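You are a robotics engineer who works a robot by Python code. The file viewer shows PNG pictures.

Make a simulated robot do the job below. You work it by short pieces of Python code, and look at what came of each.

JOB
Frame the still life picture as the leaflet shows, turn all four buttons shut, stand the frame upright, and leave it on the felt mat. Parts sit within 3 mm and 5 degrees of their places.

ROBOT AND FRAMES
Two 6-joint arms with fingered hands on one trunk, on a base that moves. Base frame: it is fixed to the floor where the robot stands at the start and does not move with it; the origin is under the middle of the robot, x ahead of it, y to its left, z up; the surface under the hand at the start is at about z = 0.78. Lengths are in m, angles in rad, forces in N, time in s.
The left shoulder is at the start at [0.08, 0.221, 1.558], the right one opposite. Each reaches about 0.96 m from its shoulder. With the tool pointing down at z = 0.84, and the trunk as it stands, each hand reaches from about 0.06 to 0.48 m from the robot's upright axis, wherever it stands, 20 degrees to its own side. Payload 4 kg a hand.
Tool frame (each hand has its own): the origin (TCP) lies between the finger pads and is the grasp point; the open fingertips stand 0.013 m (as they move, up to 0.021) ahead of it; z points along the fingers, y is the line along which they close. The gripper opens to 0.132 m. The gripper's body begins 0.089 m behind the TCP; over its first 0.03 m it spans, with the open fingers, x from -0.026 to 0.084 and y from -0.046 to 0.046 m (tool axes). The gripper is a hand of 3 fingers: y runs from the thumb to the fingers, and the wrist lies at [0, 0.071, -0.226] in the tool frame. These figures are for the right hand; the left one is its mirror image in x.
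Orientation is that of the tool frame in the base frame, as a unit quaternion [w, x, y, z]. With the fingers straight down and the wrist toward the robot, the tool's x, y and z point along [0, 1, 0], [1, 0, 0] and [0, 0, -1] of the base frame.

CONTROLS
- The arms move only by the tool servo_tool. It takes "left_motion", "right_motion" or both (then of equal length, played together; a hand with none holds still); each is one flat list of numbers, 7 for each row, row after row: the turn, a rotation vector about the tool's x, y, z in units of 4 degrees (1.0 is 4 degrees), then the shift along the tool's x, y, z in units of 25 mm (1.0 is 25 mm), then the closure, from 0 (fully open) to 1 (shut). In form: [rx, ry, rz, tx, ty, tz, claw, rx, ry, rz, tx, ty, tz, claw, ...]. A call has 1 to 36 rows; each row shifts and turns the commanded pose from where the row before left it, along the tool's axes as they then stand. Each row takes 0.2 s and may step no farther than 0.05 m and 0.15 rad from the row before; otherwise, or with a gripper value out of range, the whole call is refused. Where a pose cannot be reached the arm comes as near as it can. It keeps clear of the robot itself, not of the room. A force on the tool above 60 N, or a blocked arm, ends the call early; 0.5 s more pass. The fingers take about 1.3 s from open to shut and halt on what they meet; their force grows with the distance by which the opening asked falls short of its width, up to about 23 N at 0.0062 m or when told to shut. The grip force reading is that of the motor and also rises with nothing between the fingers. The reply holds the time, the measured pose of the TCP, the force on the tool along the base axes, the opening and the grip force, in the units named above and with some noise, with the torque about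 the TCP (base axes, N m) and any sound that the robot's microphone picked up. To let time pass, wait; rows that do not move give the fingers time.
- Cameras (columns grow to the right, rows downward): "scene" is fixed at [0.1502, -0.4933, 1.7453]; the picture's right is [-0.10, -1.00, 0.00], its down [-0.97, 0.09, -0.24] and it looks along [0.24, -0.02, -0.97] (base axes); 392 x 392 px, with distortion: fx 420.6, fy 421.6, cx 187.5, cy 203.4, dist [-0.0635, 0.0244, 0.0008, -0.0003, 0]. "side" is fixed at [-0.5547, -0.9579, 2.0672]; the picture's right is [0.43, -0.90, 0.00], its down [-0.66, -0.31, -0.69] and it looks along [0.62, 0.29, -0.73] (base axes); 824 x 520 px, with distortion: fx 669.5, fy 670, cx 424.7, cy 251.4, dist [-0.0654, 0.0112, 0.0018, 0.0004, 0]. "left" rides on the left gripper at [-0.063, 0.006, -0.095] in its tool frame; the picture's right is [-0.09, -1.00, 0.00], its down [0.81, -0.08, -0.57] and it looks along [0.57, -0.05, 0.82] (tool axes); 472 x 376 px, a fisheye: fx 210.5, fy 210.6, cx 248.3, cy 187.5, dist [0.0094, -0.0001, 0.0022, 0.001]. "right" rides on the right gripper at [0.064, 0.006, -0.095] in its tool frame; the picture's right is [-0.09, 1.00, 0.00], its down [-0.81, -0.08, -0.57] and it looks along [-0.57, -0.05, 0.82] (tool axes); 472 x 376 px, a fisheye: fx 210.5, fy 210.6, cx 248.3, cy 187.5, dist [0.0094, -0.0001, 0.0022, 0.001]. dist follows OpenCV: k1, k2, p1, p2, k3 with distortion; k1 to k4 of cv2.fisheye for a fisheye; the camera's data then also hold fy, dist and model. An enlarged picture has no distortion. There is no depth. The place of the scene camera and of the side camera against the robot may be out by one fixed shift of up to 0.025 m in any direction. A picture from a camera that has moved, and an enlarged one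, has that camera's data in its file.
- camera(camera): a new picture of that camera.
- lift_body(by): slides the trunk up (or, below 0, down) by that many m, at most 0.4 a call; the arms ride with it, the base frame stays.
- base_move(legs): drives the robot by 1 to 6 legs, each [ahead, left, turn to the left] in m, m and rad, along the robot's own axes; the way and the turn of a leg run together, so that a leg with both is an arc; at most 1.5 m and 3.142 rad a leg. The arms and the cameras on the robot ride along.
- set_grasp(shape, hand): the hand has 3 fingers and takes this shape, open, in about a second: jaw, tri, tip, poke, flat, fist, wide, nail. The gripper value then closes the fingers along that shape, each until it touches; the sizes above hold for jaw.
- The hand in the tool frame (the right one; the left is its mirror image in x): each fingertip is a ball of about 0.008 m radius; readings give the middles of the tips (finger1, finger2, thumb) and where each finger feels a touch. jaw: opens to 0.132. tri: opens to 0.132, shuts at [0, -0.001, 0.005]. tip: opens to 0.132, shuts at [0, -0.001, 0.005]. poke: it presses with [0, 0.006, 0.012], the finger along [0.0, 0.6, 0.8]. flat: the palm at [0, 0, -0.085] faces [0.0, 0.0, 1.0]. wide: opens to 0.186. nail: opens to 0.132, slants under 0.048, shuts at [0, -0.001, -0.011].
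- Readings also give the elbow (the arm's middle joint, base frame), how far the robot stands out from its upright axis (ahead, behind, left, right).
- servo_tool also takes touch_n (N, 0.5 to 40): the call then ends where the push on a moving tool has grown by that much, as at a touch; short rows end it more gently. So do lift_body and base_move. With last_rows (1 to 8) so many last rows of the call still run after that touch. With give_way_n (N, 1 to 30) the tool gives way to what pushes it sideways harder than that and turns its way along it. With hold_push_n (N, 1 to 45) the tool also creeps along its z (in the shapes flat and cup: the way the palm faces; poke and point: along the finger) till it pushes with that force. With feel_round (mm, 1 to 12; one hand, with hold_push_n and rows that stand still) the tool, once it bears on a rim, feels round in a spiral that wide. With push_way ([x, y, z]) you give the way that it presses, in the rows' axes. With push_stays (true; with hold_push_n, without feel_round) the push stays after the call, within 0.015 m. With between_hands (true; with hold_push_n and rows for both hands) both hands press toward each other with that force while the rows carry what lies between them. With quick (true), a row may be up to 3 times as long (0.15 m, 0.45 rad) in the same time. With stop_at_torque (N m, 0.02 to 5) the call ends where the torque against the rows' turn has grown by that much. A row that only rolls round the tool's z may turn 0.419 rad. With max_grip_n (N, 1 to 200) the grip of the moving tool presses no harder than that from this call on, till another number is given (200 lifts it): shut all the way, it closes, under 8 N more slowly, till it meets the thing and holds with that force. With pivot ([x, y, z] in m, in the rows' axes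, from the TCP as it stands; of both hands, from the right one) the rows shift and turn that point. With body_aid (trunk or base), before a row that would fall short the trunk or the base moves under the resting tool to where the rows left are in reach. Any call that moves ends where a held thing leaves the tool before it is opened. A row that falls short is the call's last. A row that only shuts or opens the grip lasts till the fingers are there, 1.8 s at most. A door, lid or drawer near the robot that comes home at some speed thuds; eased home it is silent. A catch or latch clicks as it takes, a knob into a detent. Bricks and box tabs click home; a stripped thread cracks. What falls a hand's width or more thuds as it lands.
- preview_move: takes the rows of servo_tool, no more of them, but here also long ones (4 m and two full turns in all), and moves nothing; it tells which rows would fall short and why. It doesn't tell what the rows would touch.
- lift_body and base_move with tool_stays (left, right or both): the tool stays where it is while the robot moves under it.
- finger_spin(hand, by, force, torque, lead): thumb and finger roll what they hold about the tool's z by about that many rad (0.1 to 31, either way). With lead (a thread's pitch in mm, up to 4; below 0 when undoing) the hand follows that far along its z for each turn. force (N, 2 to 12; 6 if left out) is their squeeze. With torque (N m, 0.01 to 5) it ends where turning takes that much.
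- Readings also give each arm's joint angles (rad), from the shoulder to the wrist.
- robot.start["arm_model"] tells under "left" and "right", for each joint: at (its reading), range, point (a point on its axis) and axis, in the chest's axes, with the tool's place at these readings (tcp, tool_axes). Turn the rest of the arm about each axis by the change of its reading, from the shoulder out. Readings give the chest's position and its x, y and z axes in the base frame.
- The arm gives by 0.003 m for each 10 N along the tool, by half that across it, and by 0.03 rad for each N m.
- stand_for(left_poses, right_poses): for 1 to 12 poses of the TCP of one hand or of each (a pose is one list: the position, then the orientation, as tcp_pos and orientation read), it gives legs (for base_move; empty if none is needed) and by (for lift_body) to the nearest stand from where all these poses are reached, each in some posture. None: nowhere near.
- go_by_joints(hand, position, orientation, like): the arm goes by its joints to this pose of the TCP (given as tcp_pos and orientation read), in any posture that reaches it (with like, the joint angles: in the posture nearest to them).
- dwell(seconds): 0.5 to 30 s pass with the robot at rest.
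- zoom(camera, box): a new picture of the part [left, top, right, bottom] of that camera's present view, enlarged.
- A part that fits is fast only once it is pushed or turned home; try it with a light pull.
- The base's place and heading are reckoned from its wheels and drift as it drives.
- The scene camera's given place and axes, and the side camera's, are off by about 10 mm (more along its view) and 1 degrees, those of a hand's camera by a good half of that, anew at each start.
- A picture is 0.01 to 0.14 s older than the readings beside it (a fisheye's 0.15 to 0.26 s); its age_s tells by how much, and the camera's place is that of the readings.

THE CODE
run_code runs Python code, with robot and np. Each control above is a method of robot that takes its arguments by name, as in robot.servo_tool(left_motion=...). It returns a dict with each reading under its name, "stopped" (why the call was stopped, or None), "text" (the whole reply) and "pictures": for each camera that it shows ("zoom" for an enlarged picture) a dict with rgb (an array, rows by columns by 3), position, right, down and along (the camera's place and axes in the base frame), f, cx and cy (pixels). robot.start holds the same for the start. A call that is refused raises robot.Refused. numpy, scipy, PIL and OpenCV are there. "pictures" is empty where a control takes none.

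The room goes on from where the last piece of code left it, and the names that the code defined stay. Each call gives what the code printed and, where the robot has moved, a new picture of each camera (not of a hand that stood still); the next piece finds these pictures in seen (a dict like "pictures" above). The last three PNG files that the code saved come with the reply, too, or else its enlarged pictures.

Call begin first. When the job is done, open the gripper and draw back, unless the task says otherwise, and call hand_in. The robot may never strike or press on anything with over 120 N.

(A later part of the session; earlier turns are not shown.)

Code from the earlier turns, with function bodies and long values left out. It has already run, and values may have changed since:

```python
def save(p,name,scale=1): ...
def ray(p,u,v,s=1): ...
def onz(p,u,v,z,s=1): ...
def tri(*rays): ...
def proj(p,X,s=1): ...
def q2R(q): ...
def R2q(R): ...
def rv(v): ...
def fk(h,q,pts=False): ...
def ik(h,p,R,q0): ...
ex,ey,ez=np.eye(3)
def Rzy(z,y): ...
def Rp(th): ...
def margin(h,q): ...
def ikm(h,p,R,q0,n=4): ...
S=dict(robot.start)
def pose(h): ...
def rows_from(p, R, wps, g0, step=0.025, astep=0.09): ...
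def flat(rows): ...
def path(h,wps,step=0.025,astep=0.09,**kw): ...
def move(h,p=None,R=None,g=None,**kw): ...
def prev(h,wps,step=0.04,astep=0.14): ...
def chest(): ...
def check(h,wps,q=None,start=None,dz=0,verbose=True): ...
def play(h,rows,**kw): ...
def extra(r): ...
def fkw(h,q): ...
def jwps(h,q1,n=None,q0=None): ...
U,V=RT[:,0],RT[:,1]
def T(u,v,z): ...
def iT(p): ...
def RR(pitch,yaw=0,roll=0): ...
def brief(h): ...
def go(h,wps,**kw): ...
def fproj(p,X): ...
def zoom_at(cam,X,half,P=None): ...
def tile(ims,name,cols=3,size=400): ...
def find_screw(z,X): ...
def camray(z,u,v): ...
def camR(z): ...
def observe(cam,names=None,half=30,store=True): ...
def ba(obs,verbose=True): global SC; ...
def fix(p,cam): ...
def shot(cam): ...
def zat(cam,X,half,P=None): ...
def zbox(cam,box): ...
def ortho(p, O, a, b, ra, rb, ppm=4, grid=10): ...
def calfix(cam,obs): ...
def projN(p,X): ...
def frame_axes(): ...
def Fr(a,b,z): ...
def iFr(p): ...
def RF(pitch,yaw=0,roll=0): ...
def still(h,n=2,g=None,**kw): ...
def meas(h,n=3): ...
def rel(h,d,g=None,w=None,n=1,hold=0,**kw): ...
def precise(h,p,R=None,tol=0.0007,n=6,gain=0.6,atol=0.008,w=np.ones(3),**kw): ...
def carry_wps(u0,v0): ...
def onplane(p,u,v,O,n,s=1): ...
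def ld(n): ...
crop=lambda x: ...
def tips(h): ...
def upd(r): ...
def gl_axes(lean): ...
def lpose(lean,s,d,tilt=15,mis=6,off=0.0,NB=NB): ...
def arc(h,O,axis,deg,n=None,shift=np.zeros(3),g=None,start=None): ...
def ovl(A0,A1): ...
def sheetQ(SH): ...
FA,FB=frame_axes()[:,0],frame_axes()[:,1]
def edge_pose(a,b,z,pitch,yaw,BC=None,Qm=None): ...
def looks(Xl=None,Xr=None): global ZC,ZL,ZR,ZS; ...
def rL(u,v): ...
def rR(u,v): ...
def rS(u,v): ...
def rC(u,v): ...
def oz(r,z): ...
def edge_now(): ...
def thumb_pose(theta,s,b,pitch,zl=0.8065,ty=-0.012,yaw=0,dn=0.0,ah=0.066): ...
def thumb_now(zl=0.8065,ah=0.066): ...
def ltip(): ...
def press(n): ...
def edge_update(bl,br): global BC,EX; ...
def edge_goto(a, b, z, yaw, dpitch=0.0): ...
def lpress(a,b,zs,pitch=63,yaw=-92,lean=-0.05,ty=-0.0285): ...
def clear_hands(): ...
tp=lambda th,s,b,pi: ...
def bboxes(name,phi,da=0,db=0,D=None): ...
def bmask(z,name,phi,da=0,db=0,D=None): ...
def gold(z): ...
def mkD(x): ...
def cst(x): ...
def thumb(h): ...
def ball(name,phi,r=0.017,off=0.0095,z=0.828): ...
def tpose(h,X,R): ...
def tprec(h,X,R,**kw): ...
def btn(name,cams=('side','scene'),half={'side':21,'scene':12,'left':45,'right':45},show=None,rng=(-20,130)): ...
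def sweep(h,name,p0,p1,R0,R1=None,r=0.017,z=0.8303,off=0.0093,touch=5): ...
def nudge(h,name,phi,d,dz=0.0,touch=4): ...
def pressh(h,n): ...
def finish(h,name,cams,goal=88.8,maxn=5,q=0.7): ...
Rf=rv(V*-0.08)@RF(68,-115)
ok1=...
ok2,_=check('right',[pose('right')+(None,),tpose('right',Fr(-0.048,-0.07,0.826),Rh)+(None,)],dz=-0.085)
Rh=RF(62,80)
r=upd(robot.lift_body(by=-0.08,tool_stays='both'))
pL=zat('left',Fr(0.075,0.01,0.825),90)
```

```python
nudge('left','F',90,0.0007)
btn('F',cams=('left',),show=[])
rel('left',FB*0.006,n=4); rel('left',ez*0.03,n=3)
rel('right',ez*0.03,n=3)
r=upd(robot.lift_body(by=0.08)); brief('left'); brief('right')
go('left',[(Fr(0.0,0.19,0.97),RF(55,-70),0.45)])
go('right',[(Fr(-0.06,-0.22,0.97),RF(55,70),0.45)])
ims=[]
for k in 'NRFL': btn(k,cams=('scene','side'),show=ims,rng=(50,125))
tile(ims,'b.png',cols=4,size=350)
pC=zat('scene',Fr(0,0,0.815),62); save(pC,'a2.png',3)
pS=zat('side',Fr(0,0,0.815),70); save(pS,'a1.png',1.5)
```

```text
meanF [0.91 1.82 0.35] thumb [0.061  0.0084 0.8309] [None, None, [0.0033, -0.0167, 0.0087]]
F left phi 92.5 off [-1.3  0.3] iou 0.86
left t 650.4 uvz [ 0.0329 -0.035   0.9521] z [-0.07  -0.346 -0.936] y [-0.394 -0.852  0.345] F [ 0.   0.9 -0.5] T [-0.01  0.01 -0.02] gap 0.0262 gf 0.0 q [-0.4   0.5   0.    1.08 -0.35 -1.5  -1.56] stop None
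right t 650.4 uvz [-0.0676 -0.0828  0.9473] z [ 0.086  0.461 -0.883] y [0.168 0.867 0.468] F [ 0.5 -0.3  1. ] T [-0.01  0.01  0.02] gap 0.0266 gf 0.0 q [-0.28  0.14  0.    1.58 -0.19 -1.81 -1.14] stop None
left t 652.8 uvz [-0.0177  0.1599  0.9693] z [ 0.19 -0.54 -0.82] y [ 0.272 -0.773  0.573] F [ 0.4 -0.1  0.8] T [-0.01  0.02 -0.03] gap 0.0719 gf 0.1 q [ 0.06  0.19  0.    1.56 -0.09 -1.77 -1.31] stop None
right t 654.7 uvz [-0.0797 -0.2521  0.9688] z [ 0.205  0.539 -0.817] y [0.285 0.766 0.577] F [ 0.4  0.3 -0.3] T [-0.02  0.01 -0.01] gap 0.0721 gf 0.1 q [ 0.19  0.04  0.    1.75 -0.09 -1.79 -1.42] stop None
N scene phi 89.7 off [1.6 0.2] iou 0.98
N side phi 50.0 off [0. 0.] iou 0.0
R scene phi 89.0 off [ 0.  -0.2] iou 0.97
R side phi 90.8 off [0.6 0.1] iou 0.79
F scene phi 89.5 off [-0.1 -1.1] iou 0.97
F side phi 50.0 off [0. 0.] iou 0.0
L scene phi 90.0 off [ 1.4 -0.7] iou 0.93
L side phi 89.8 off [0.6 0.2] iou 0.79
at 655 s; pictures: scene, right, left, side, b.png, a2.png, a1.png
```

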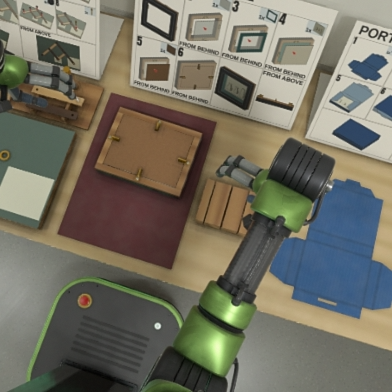

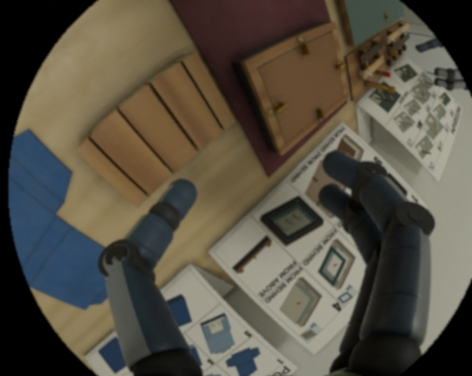

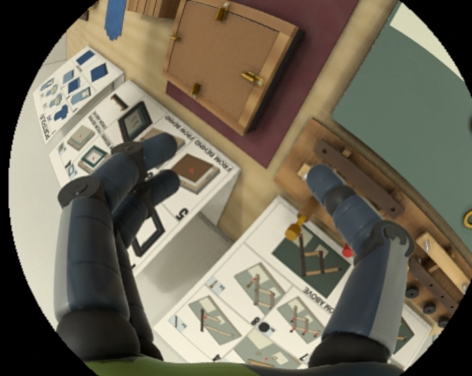

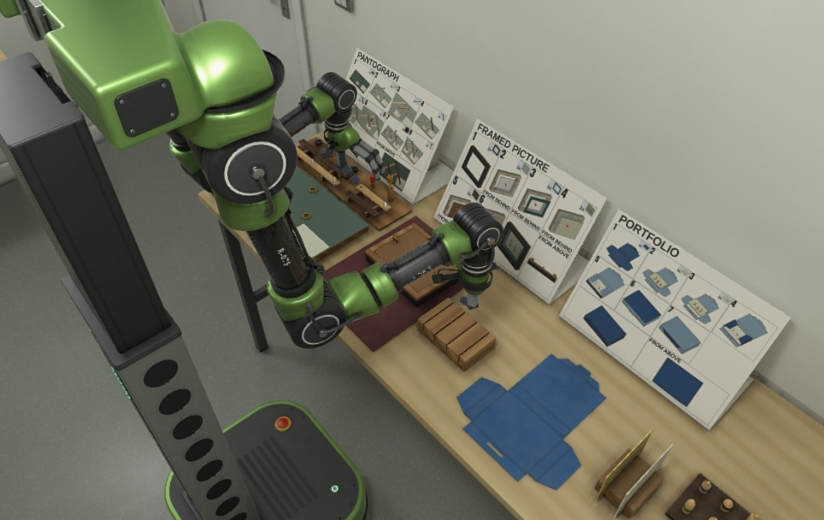

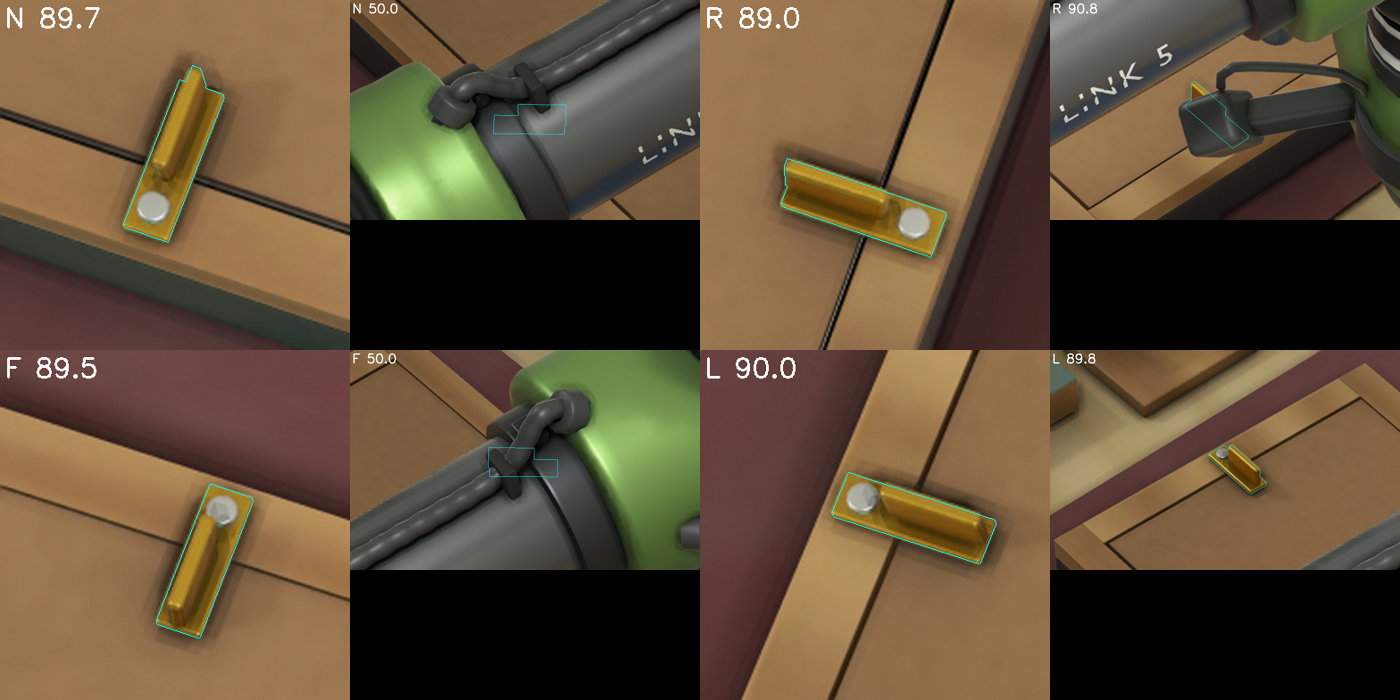

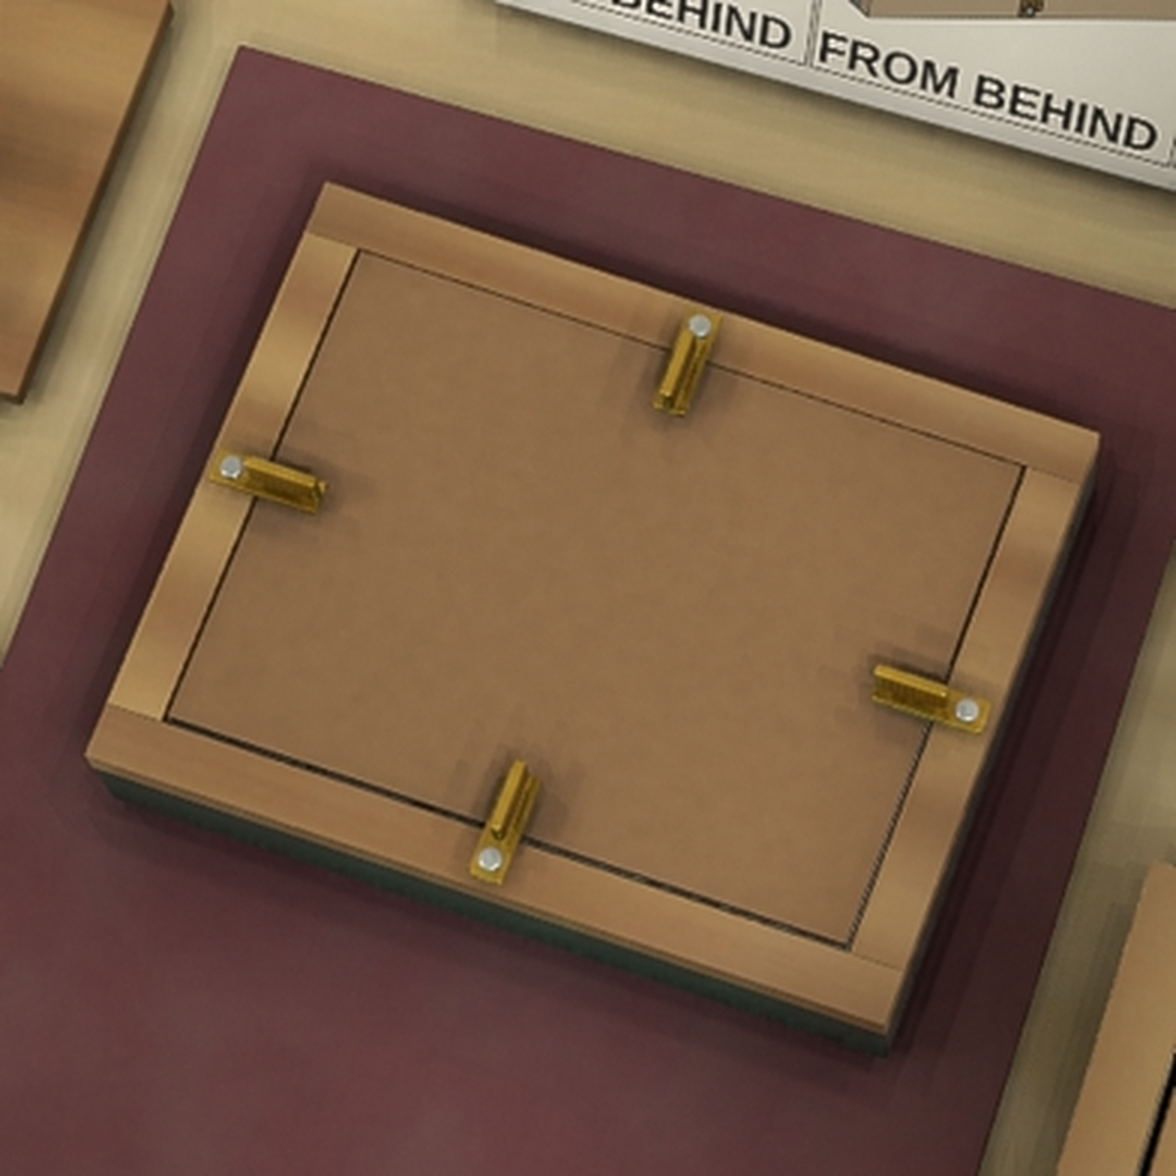

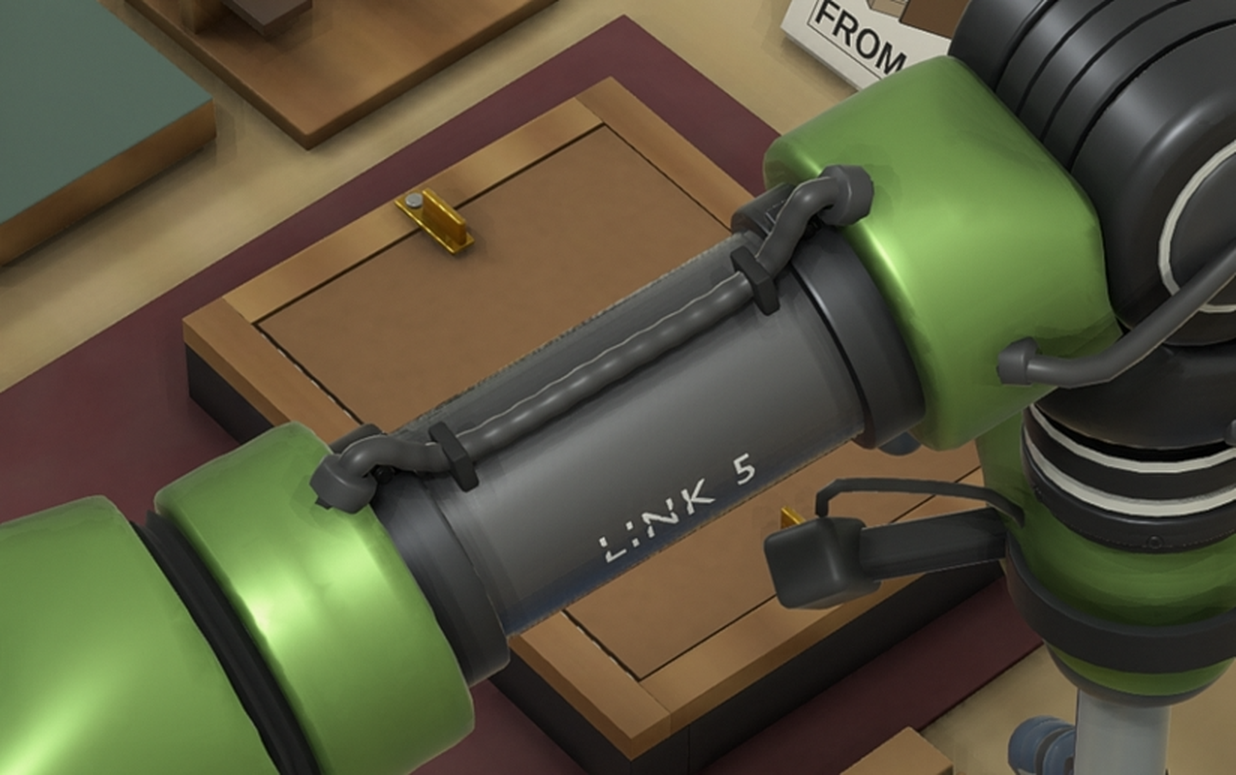

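```python
pR=zbox('right',[60,140,260,376]); save(pR,'a1.png',2)
pC=zat('scene',T(-0.1,-0.19,0.81),55); save(pC,'a2.png',3)
pL=zat('left',T(-0.08,0.13,0.80),110); save(pL,'a3.png',2)
tips('right')
```

```text
   gap 0.0721 gf 0.1 tips [[0.0122, 0.0438, 0.0049], [-0.0115, 0.044, 0.0054], [-0.0001, -0.0452, 0.0037]] touch None t 654.7
at 655 s; pictures: a1.png, a2.png, a3.png
```

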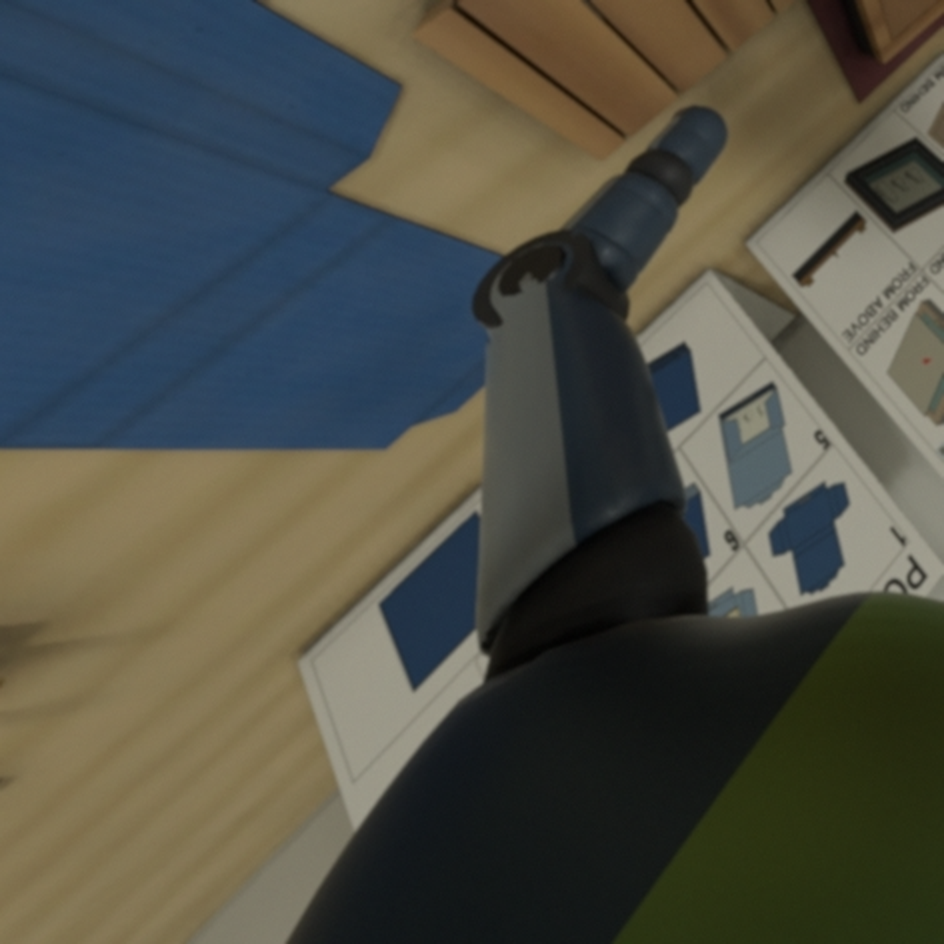

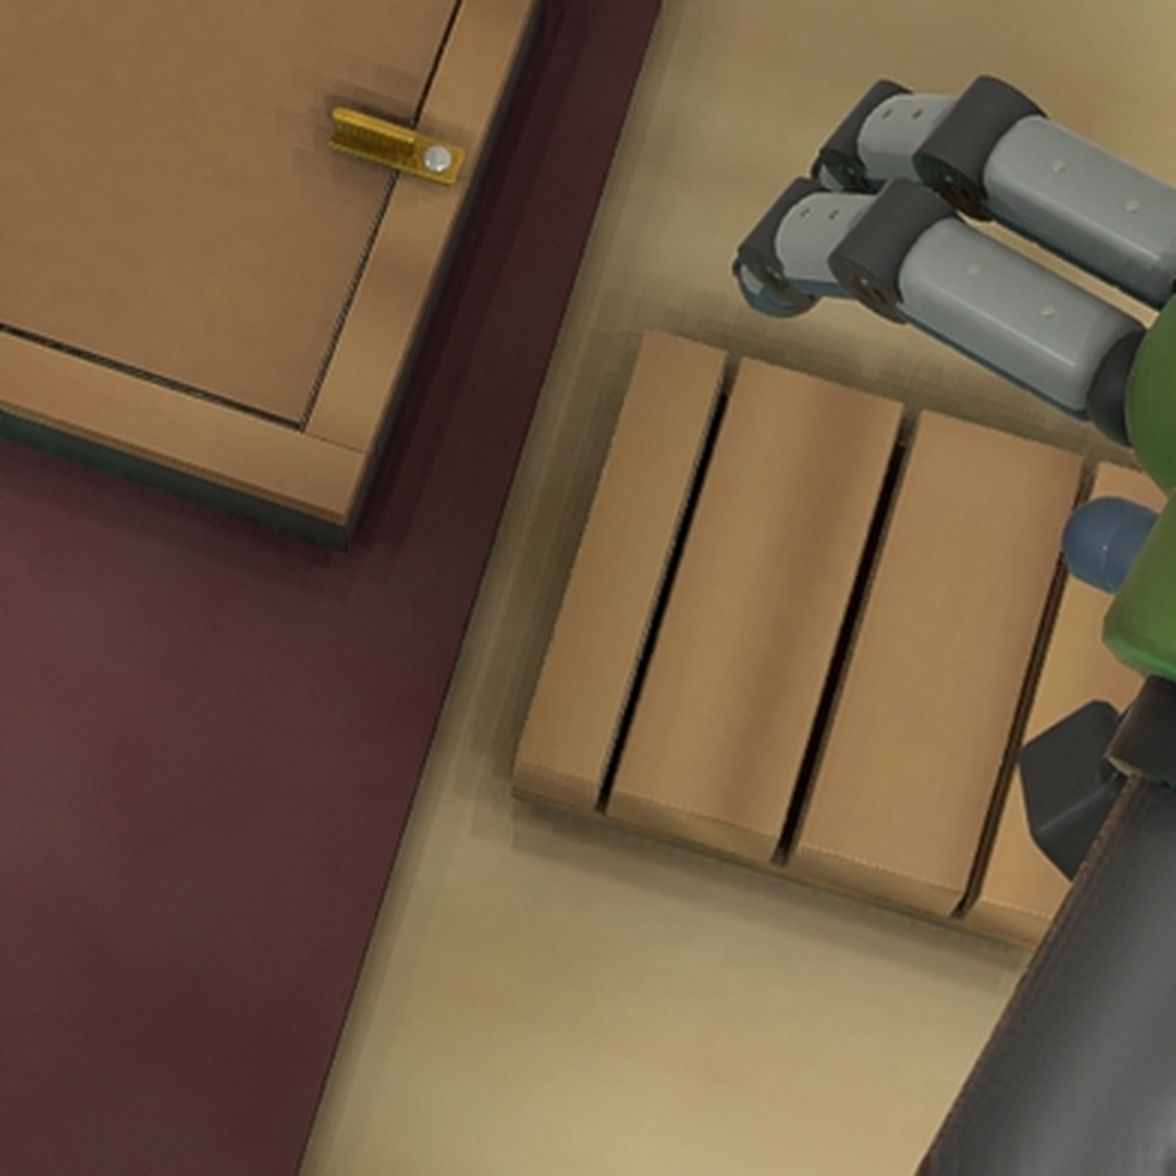

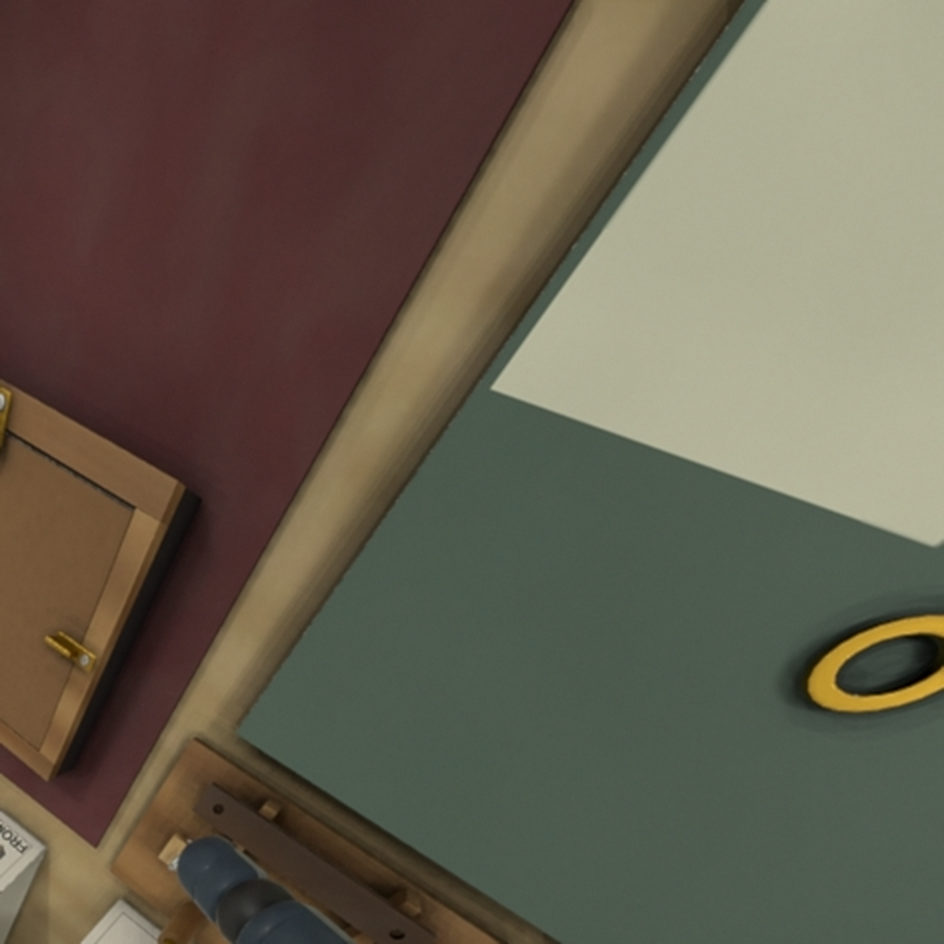

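```python
p,R=pose('right')
for nm,(u,v),x in [('ball',(697,135),0),('ip',(660,178),0),('knuckle face',(535,272),0.011),('knuckle back',(478,305),0.008),('base',(597,590),0)]:
    X=onplane(pR,u,v,p+R[:,0]*x,R[:,0],2); print(nm,(R.T@(X-p)).round(4))
for u,v in [(647,331),(517,765)]: print('rack',iFr(onz(pC,u,v,0.82,3)),iT(onz(pC,u,v,0.82,3)))
print('frame NR',iFr(onz(pC,349,513,0.8165,3)))
for u,v in [(238,738),(575,245)]: print('board',iFr(onz(pL,u,v,0.80,2)))
def thumbpose(X,R): return X-R@np.array([0,-0.045,0.004]),R
def axis_at(theta,afar=0.0825,L=0.143,d=0.018):
    t=np.radians(theta); return afar-L*np.cos(t)+d*np.sin(t),0.781+L*np.sin(t)+d*np.cos(t)
for pi,yw in [(60,90),(60,70),(62,55)]:
  for h,s in (('right',-1),('left',1)):
    Rr=RF(pi,-s*yw); print(h,pi,yw)
    pts=[(-0.06,0.86),axis_at(0),axis_at(18),axis_at(18,0.0),axis_at(50,0.0),axis_at(90,0.0)]
    check(h,[thumbpose(Fr(a,s*0.113,z),Rr)+(None,) for a,z in pts])
```

```text
ball [ 0.     -0.0447  0.0044]
ip [-0.     -0.0501 -0.0142]
knuckle face [ 0.011  -0.0578 -0.0493]
knuckle back [ 0.008  -0.0679 -0.0536]
base [ 0.     -0.0322 -0.0867]
rack [-0.0226 -0.1536  0.82  ] [-0.0437 -0.1845  0.82  ]
rack [-0.1224 -0.1573  0.82  ] [-0.1436 -0.1867  0.82  ]
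frame NR [-0.081  -0.1054  0.8165]
board [-0.006   0.1892  0.8   ]
board [-0.1628  0.1808  0.8   ]
right 60 90
  chk right [ 0.411 -0.494  0.886] [-0.2   0.12  0.    1.41 -0.17 -1.57 -1.35] err 0.0 margin 0.26 jump 0.09
  chk right [ 0.411 -0.493  0.825] [-0.2   0.16  0.    1.18 -0.17 -1.38 -1.32] err 0.0 margin 0.53 jump 0.13
  chk right [ 0.422 -0.499  0.868] [-0.2   0.16  0.    1.31 -0.17 -1.51 -1.34] err 0.0 margin 0.5 jump 0.07
  chk right [ 0.347 -0.465  0.868] [-0.25 -0.06  0.    1.57 -0.17 -1.56 -1.3 ] err 0.0 margin 0.45 jump 0.1
  chk right [ 0.395 -0.486  0.928] [-0.21  0.06  0.    1.61 -0.17 -1.71 -1.36] err 0.0 margin 0.3 jump 0.08
  chk right [ 0.482 -0.526  0.95 ] [-0.17  0.33  0.    1.32 -0.17 -1.68 -1.4 ] err 0.0 margin 0.3 jump 0.11
left 60 90
  chk left [ 0.474 -0.355  0.886] [-0.24  0.14  0.    1.39 -0.17 -1.57 -1.35] err 0.0 margin 0.29 jump 0.08
  chk left [ 0.473 -0.355  0.825] [-0.24  0.19  0.    1.15 -0.17 -1.38 -1.31] err 0.0 margin 0.53 jump 0.13
  chk left [ 0.485 -0.36   0.868] [-0.23  0.19  0.    1.28 -0.17 -1.5  -1.34] err 0.0 margin 0.5 jump 0.07
  chk left [ 0.41  -0.326  0.868] [-0.28 -0.04  0.    1.55 -0.17 -1.56 -1.3 ] err 0.0 margin 0.45 jump 0.1
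  chk left [ 0.457 -0.348  0.928] [-0.25  0.08  0.    1.58 -0.17 -1.71 -1.36] err 0.0 margin 0.3 jump 0.08
  chk left [ 0.545 -0.387  0.95 ] [-0.2   0.35  0.    1.29 -0.17 -1.67 -1.4 ] err 0.0 margin 0.3 jump 0.11
right 60 70
  chk right [ 0.422 -0.501  0.886] [-0.21  0.11  0.    1.43 -0.15 -1.63 -1.  ] err 0.0 margin 0.25 jump 0.09
  chk right [ 0.421 -0.501  0.825] [-0.21  0.15  0.    1.19 -0.15 -1.44 -0.97] err 0.0 margin 0.47 jump 0.13
  chk right [ 0.433 -0.506  0.868] [-0.2   0.15  0.    1.32 -0.15 -1.57 -1.  ] err 0.0 margin 0.44 jump 0.07
  chk right [ 0.358 -0.472  0.868] [-0.25 -0.07  0.    1.58 -0.14 -1.61 -0.95] err 0.0 margin 0.4 jump 0.09
  chk right [ 0.405 -0.493  0.928] [-0.22  0.05  0.    1.62 -0.15 -1.77 -1.01] err 0.0 margin 0.24 jump 0.08
  chk right [ 0.493 -0.533  0.95 ] [-0.17  0.31  0.    1.34 -0.15 -1.74 -1.05] err 0.0 margin 0.24 jump 0.1
left 60 70
  chk left [ 0.486 -0.358  0.886] [-0.24  0.13  0.    1.4  -0.15 -1.63 -1.  ] err 0.0 margin 0.27 jump 0.08
  chk left [ 0.486 -0.358  0.825] [-0.24  0.17  0.    1.17 -0.15 -1.44 -0.97] err 0.0 margin 0.47 jump 0.13
  chk left [ 0.497 -0.363  0.868] [-0.24  0.17  0.    1.3  -0.15 -1.57 -0.99] err 0.0 margin 0.44 jump 0.07
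  chk left [ 0.422 -0.329  0.868] [-0.29 -0.05  0.    1.56 -0.14 -1.61 -0.95] err 0.0 margin 0.4 jump 0.1
  chk left [ 0.47  -0.351  0.928] [-0.25  0.07  0.    1.6  -0.15 -1.77 -1.01] err 0.0 margin 0.24 jump 0.08
  chk left [ 0.557 -0.39   0.95 ] [-0.21  0.33  0.    1.31 -0.15 -1.74 -1.05] err 0.0 margin 0.24 jump 0.11
right 62 55
  chk right [ 0.429 -0.508  0.885] [-0.23  0.12  0.    1.42 -0.14 -1.69 -0.72] err 0.0 margin 0.24 jump 0.14
  chk right [ 0.428 -0.508  0.824] [-0.23  0.16  0.    1.18 -0.14 -1.5  -0.7 ] err 0.0 margin 0.41 jump 0.13
  chk right [ 0.44  -0.513  0.867] [-0.22  0.16  0.    1.31 -0.14 -1.63 -0.72] err 0.0 margin 0.38 jump 0.07
  chk right [ 0.364 -0.479  0.867] [-0.28 -0.06  0.    1.57 -0.13 -1.68 -0.67] err 0.0 margin 0.33 jump 0.1
  chk right [ 0.412 -0.501  0.927] [-0.24  0.06  0.    1.61 -0.14 -1.83 -0.73] err 0.0 margin 0.18 jump 0.08
  chk right [ 0.5   -0.54   0.949] [-0.19  0.32  0.    1.33 -0.15 -1.8  -0.78] err 0.0 margin 0.18 jump 0.1
left 62 55
  chk left [ 0.496 -0.359  0.885] [-0.26  0.14  0.    1.39 -0.14 -1.69 -0.72] err 0.0 margin 0.26 jump 0.15
  chk left [ 0.496 -0.358  0.824] [-0.26  0.18  0.    1.15 -0.14 -1.5  -0.69] err 0.0 margin 0.41 jump 0.13
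  chk left [ 0.507 -0.364  0.867] [-0.26  0.18  0.    1.28 -0.14 -1.63 -0.72] err 0.0 margin 0.38 jump 0.07
  chk left [ 0.432 -0.33   0.867] [-0.31 -0.04  0.    1.55 -0.13 -1.68 -0.67] err 0.0 margin 0.33 jump 0.1
  chk left [ 0.479 -0.351  0.927] [-0.27  0.08  0.    1.59 -0.14 -1.83 -0.73] err 0.0 margin 0.18 jump 0.08
  chk left [ 0.567 -0.391  0.949] [-0.22  0.34  0.    1.3  -0.15 -1.8  -0.77] err 0.0 margin 0.18 jump 0.11
at 655 s; pictures: none, as the robot has not moved
```

```python
RH={'right':RF(60,77),'left':RF(60,-77)}; SG={'right':-1,'left':1}
for h in ('right','left'):
    still(h,2,g=0.42); tips(h)
for h in ('right','left'):
    go(h,[tpose(h,Fr(-0.06,SG[h]*0.125,0.90),RH[h])+(None,),tpose(h,Fr(-0.06,SG[h]*0.120,0.845),RH[h])+(None,)],step=0.015)
for h in ('right','left'):
    tprec(h,Fr(-0.06,SG[h]*0.119,0.83),RH[h],n=2,tol=0.001)
pS=zat('side',Fr(-0.06,0,0.83),75); save(pS,'a1.png',1.5)
pR=zat('right',Fr(-0.06,-0.13,0.815),110); save(pR,'a2.png',1.7)
pL=zat('left',Fr(-0.06,0.12,0.815),110); save(pL,'a3.png',1.7)
```

```text
gap 0.0764 gf 0.1 tips [[0.0126, 0.0459, 0.0046], [-0.012, 0.0457, 0.0057], [-0.0001, -0.047, 0.0045]] touch None t 655.4
   gap 0.0757 gf 0.3 tips [[-0.0123, 0.0463, 0.0047], [0.0112, 0.0466, 0.0051], [-0.0005, -0.0477, 0.0036]] touch None t 656.2
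right t 659.5 uvz [-0.0736 -0.1105  0.8735] z [ 0.121  0.489 -0.864] y [0.206 0.839 0.504] F [ 0.6  0.1 -0.5] T [ 0.04  0.02 -0.01] gap 0.0769 gf 0.0 q [-0.2   0.1   0.    1.41 -0.16 -1.58 -1.13] stop None
left t 662.5 uvz [-0.0682  0.0497  0.8726] z [ 0.103 -0.498 -0.861] y [ 0.183 -0.842  0.508] F [ 0.5  0.2 -0.5] T [ 0.01 -0.02 -0.02] gap 0.0757 gf 0.1 q [-0.23  0.14  0.    1.36 -0.15 -1.57 -1.13] stop None
right t 665.3 uvz [-0.0706 -0.1129  0.8561] z [ 0.121  0.478 -0.87 ] y [0.207 0.845 0.493] F [-0.2 -0.3  0.6] T [ 0.   -0.03  0.04] gap 0.0769 gf 0.1 q [-0.2   0.12  0.    1.34 -0.17 -1.53 -1.11] stop None
thumb [-0.0591 -0.1201  0.829 ] want [-0.06  -0.119  0.83 ]
left t 668.1 uvz [-0.0676  0.0501  0.8576] z [ 0.1   -0.487 -0.867] y [ 0.185 -0.848  0.497] F [ 0.2 -0.4  0.1] T [ 0.01  0.01 -0.01] gap 0.0757 gf 0.0 q [-0.23  0.14  0.    1.31 -0.16 -1.53 -1.12] stop None
thumb [-0.0592  0.1191  0.8308] want [-0.06   0.119  0.83 ]
at 668 s; pictures: scene, right, left, side, a1.png, a2.png, a3.png
```

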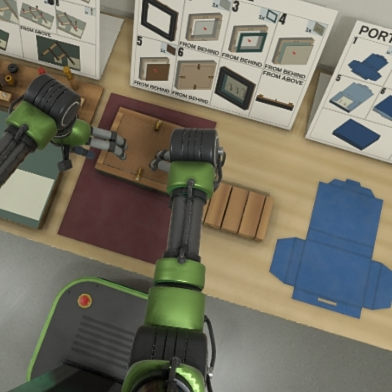

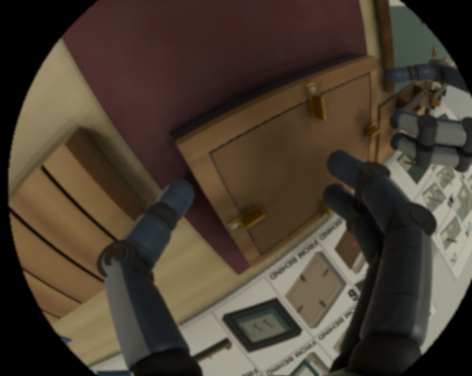

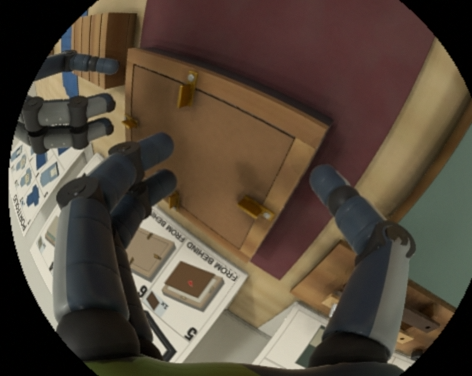

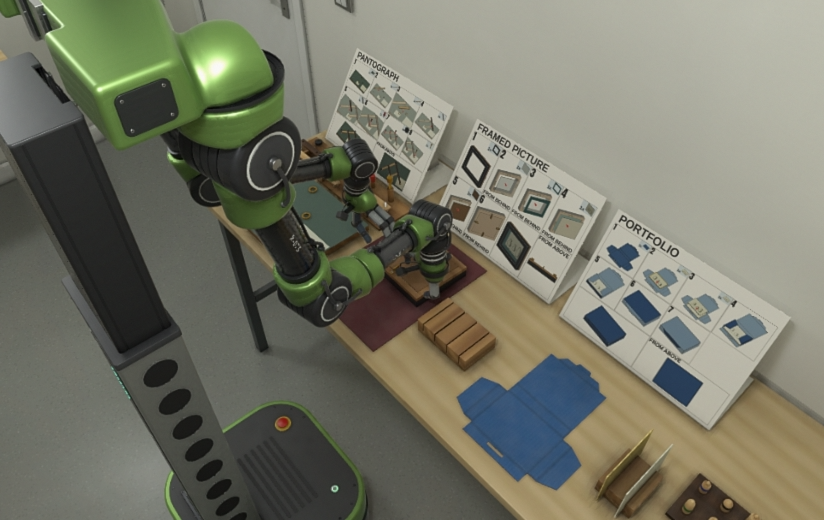

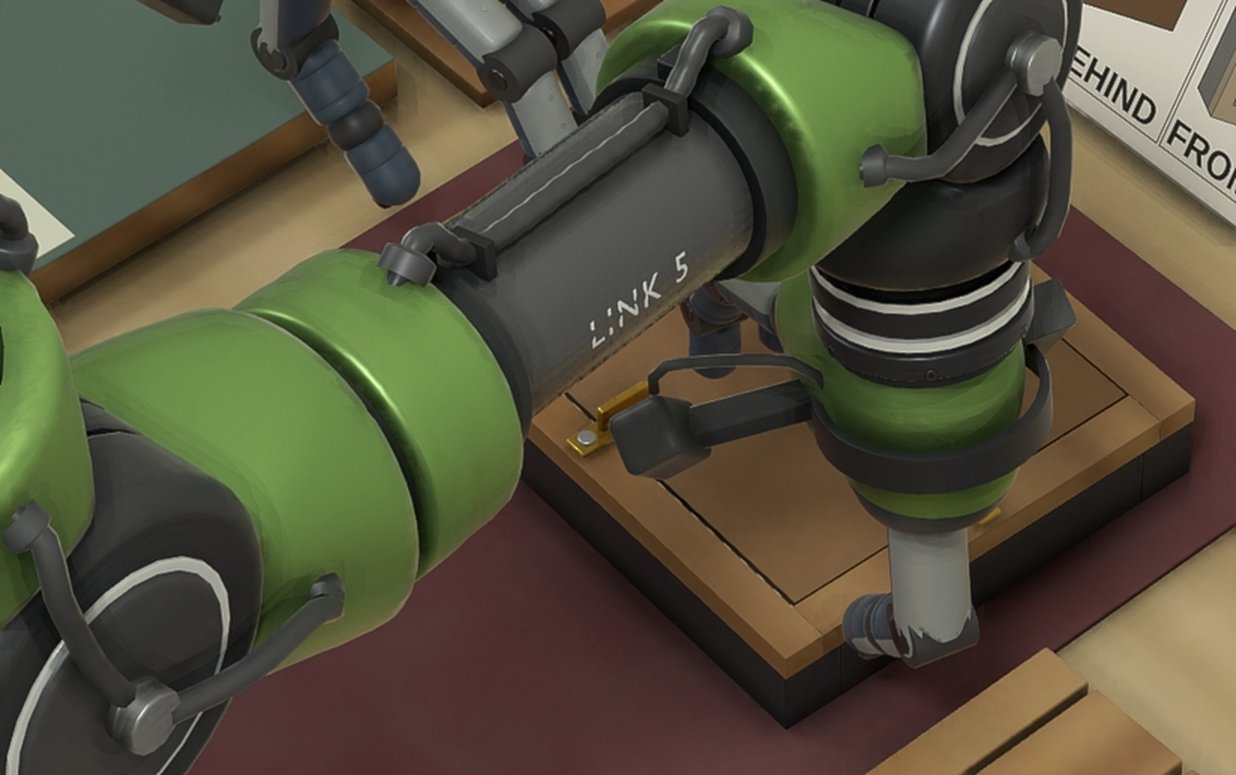

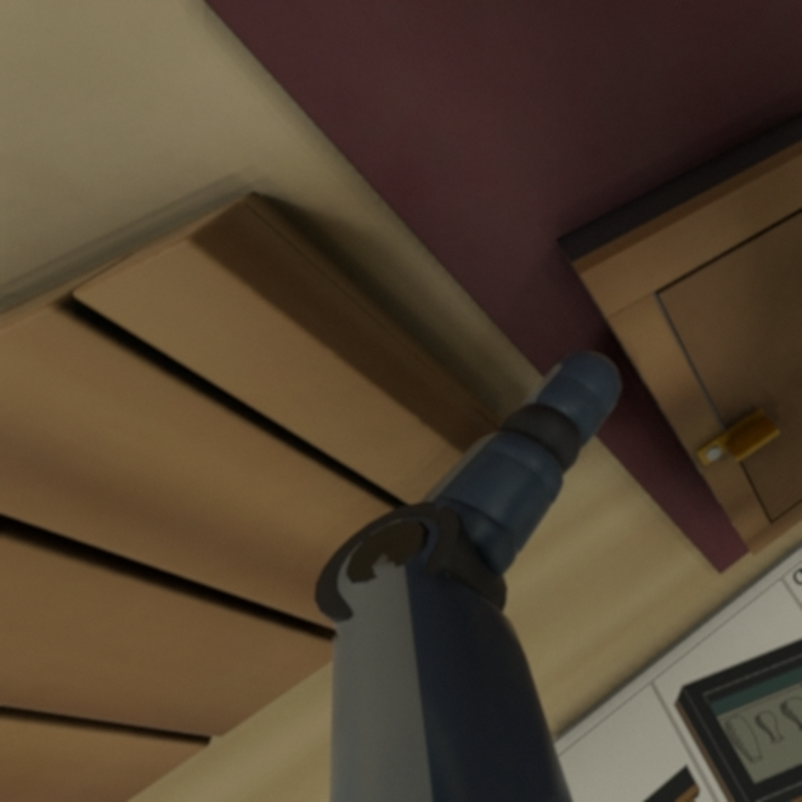

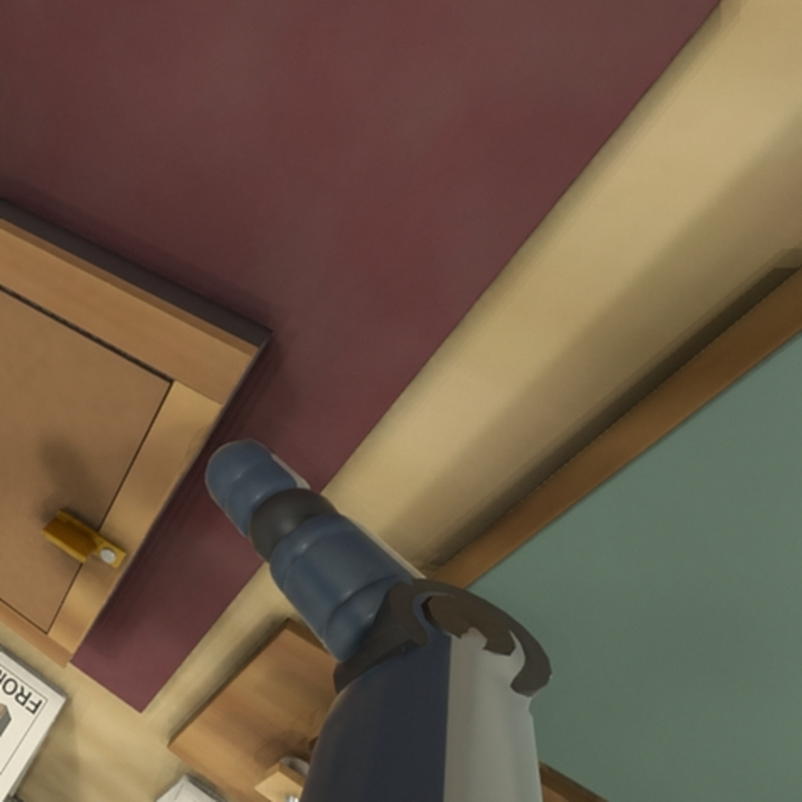

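```python
for h in ('right','left'):
    r=go(h,[tpose(h,Fr(-0.064,SG[h]*0.118,0.8015),RH[h])+(None,)],step=0.003,touch_n=2)
    if r['stopped']: break
    tprec(h,Fr(-0.064,SG[h]*0.1175,0.8005),RH[h],n=2,tol=0.001)
else:
    for h in ('right','left'):
        r=rel(h,-SG[h]*FB*0.006,n=8,touch_n=1.3); print(h,thumb(h),S.get(h+'_touch'))
pS=zat('side',Fr(-0.06,-0.11,0.82),40); save(pS,'a1.png',1.3)
pR=zat('right',Fr(-0.06,-0.13,0.805),110); save(pR,'a2.png',1.7)
pL=zat('left',Fr(-0.06,0.12,0.805),110); save(pL,'a3.png',1.7)
```

```text
right t 670.5 uvz [-0.0756 -0.1101  0.8296] z [ 0.118  0.487 -0.866] y [0.209 0.84  0.501] F [-0.2 -0.2 -0.7] T [-0.   -0.02  0.02] gap 0.0769 gf 0.1 q [-0.2   0.13  0.    1.24 -0.16 -1.45 -1.1 ] stop None
right t 673.0 uvz [-0.0752 -0.1095  0.8285] z [ 0.118  0.487 -0.866] y [0.207 0.84  0.501] F [-0.4 -0.3  0.3] T [ 0.01 -0.03  0.  ] gap 0.0769 gf 0.1 q [-0.2   0.13  0.    1.23 -0.16 -1.44 -1.1 ] stop None
thumb [-0.0637 -0.1166  0.8011] want [-0.064  -0.1175  0.8005]
left t 675.4 uvz [-0.0744  0.049   0.8284] z [ 0.107 -0.487 -0.867] y [ 0.179 -0.848  0.499] F [0.3 0.5 0.1] T [0.02 0.01 0.03] gap 0.0757 gf 0.0 q [-0.24  0.15  0.    1.21 -0.16 -1.44 -1.09] stop None
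left t 676.9 uvz [-0.0719  0.0488  0.8277] z [ 0.107 -0.487 -0.867] y [ 0.179 -0.848  0.499] F [-0.5  0.7 -0.2] T [-0.04 -0.02 -0.01] gap 0.0757 gf 0.1 q [-0.24  0.15  0.    1.21 -0.16 -1.43 -1.09] stop None
thumb [-0.0632  0.1177  0.8008] want [-0.064   0.1175  0.8005]
NOTE ["stopped in row 8 (right hand): the force on the tool changed by as much as was asked; the commanded pose now lies on the row's line, as far along as the tool got"]
STOPPED stopped in row 8 (right hand): the force on the tool changed by as much as was asked; the commanded pose now lies on the row's line, as far along as the tool got
right [-0.0663 -0.1135  0.8007] [None, None, [0.0023, -0.0407, 0.0083]]
left [-0.0649  0.1135  0.7977] [None, None, [-0.0017, -0.0404, 0.0078]]
at 682 s; pictures: scene, right, left, side, a1.png, a2.png, a3.png
```

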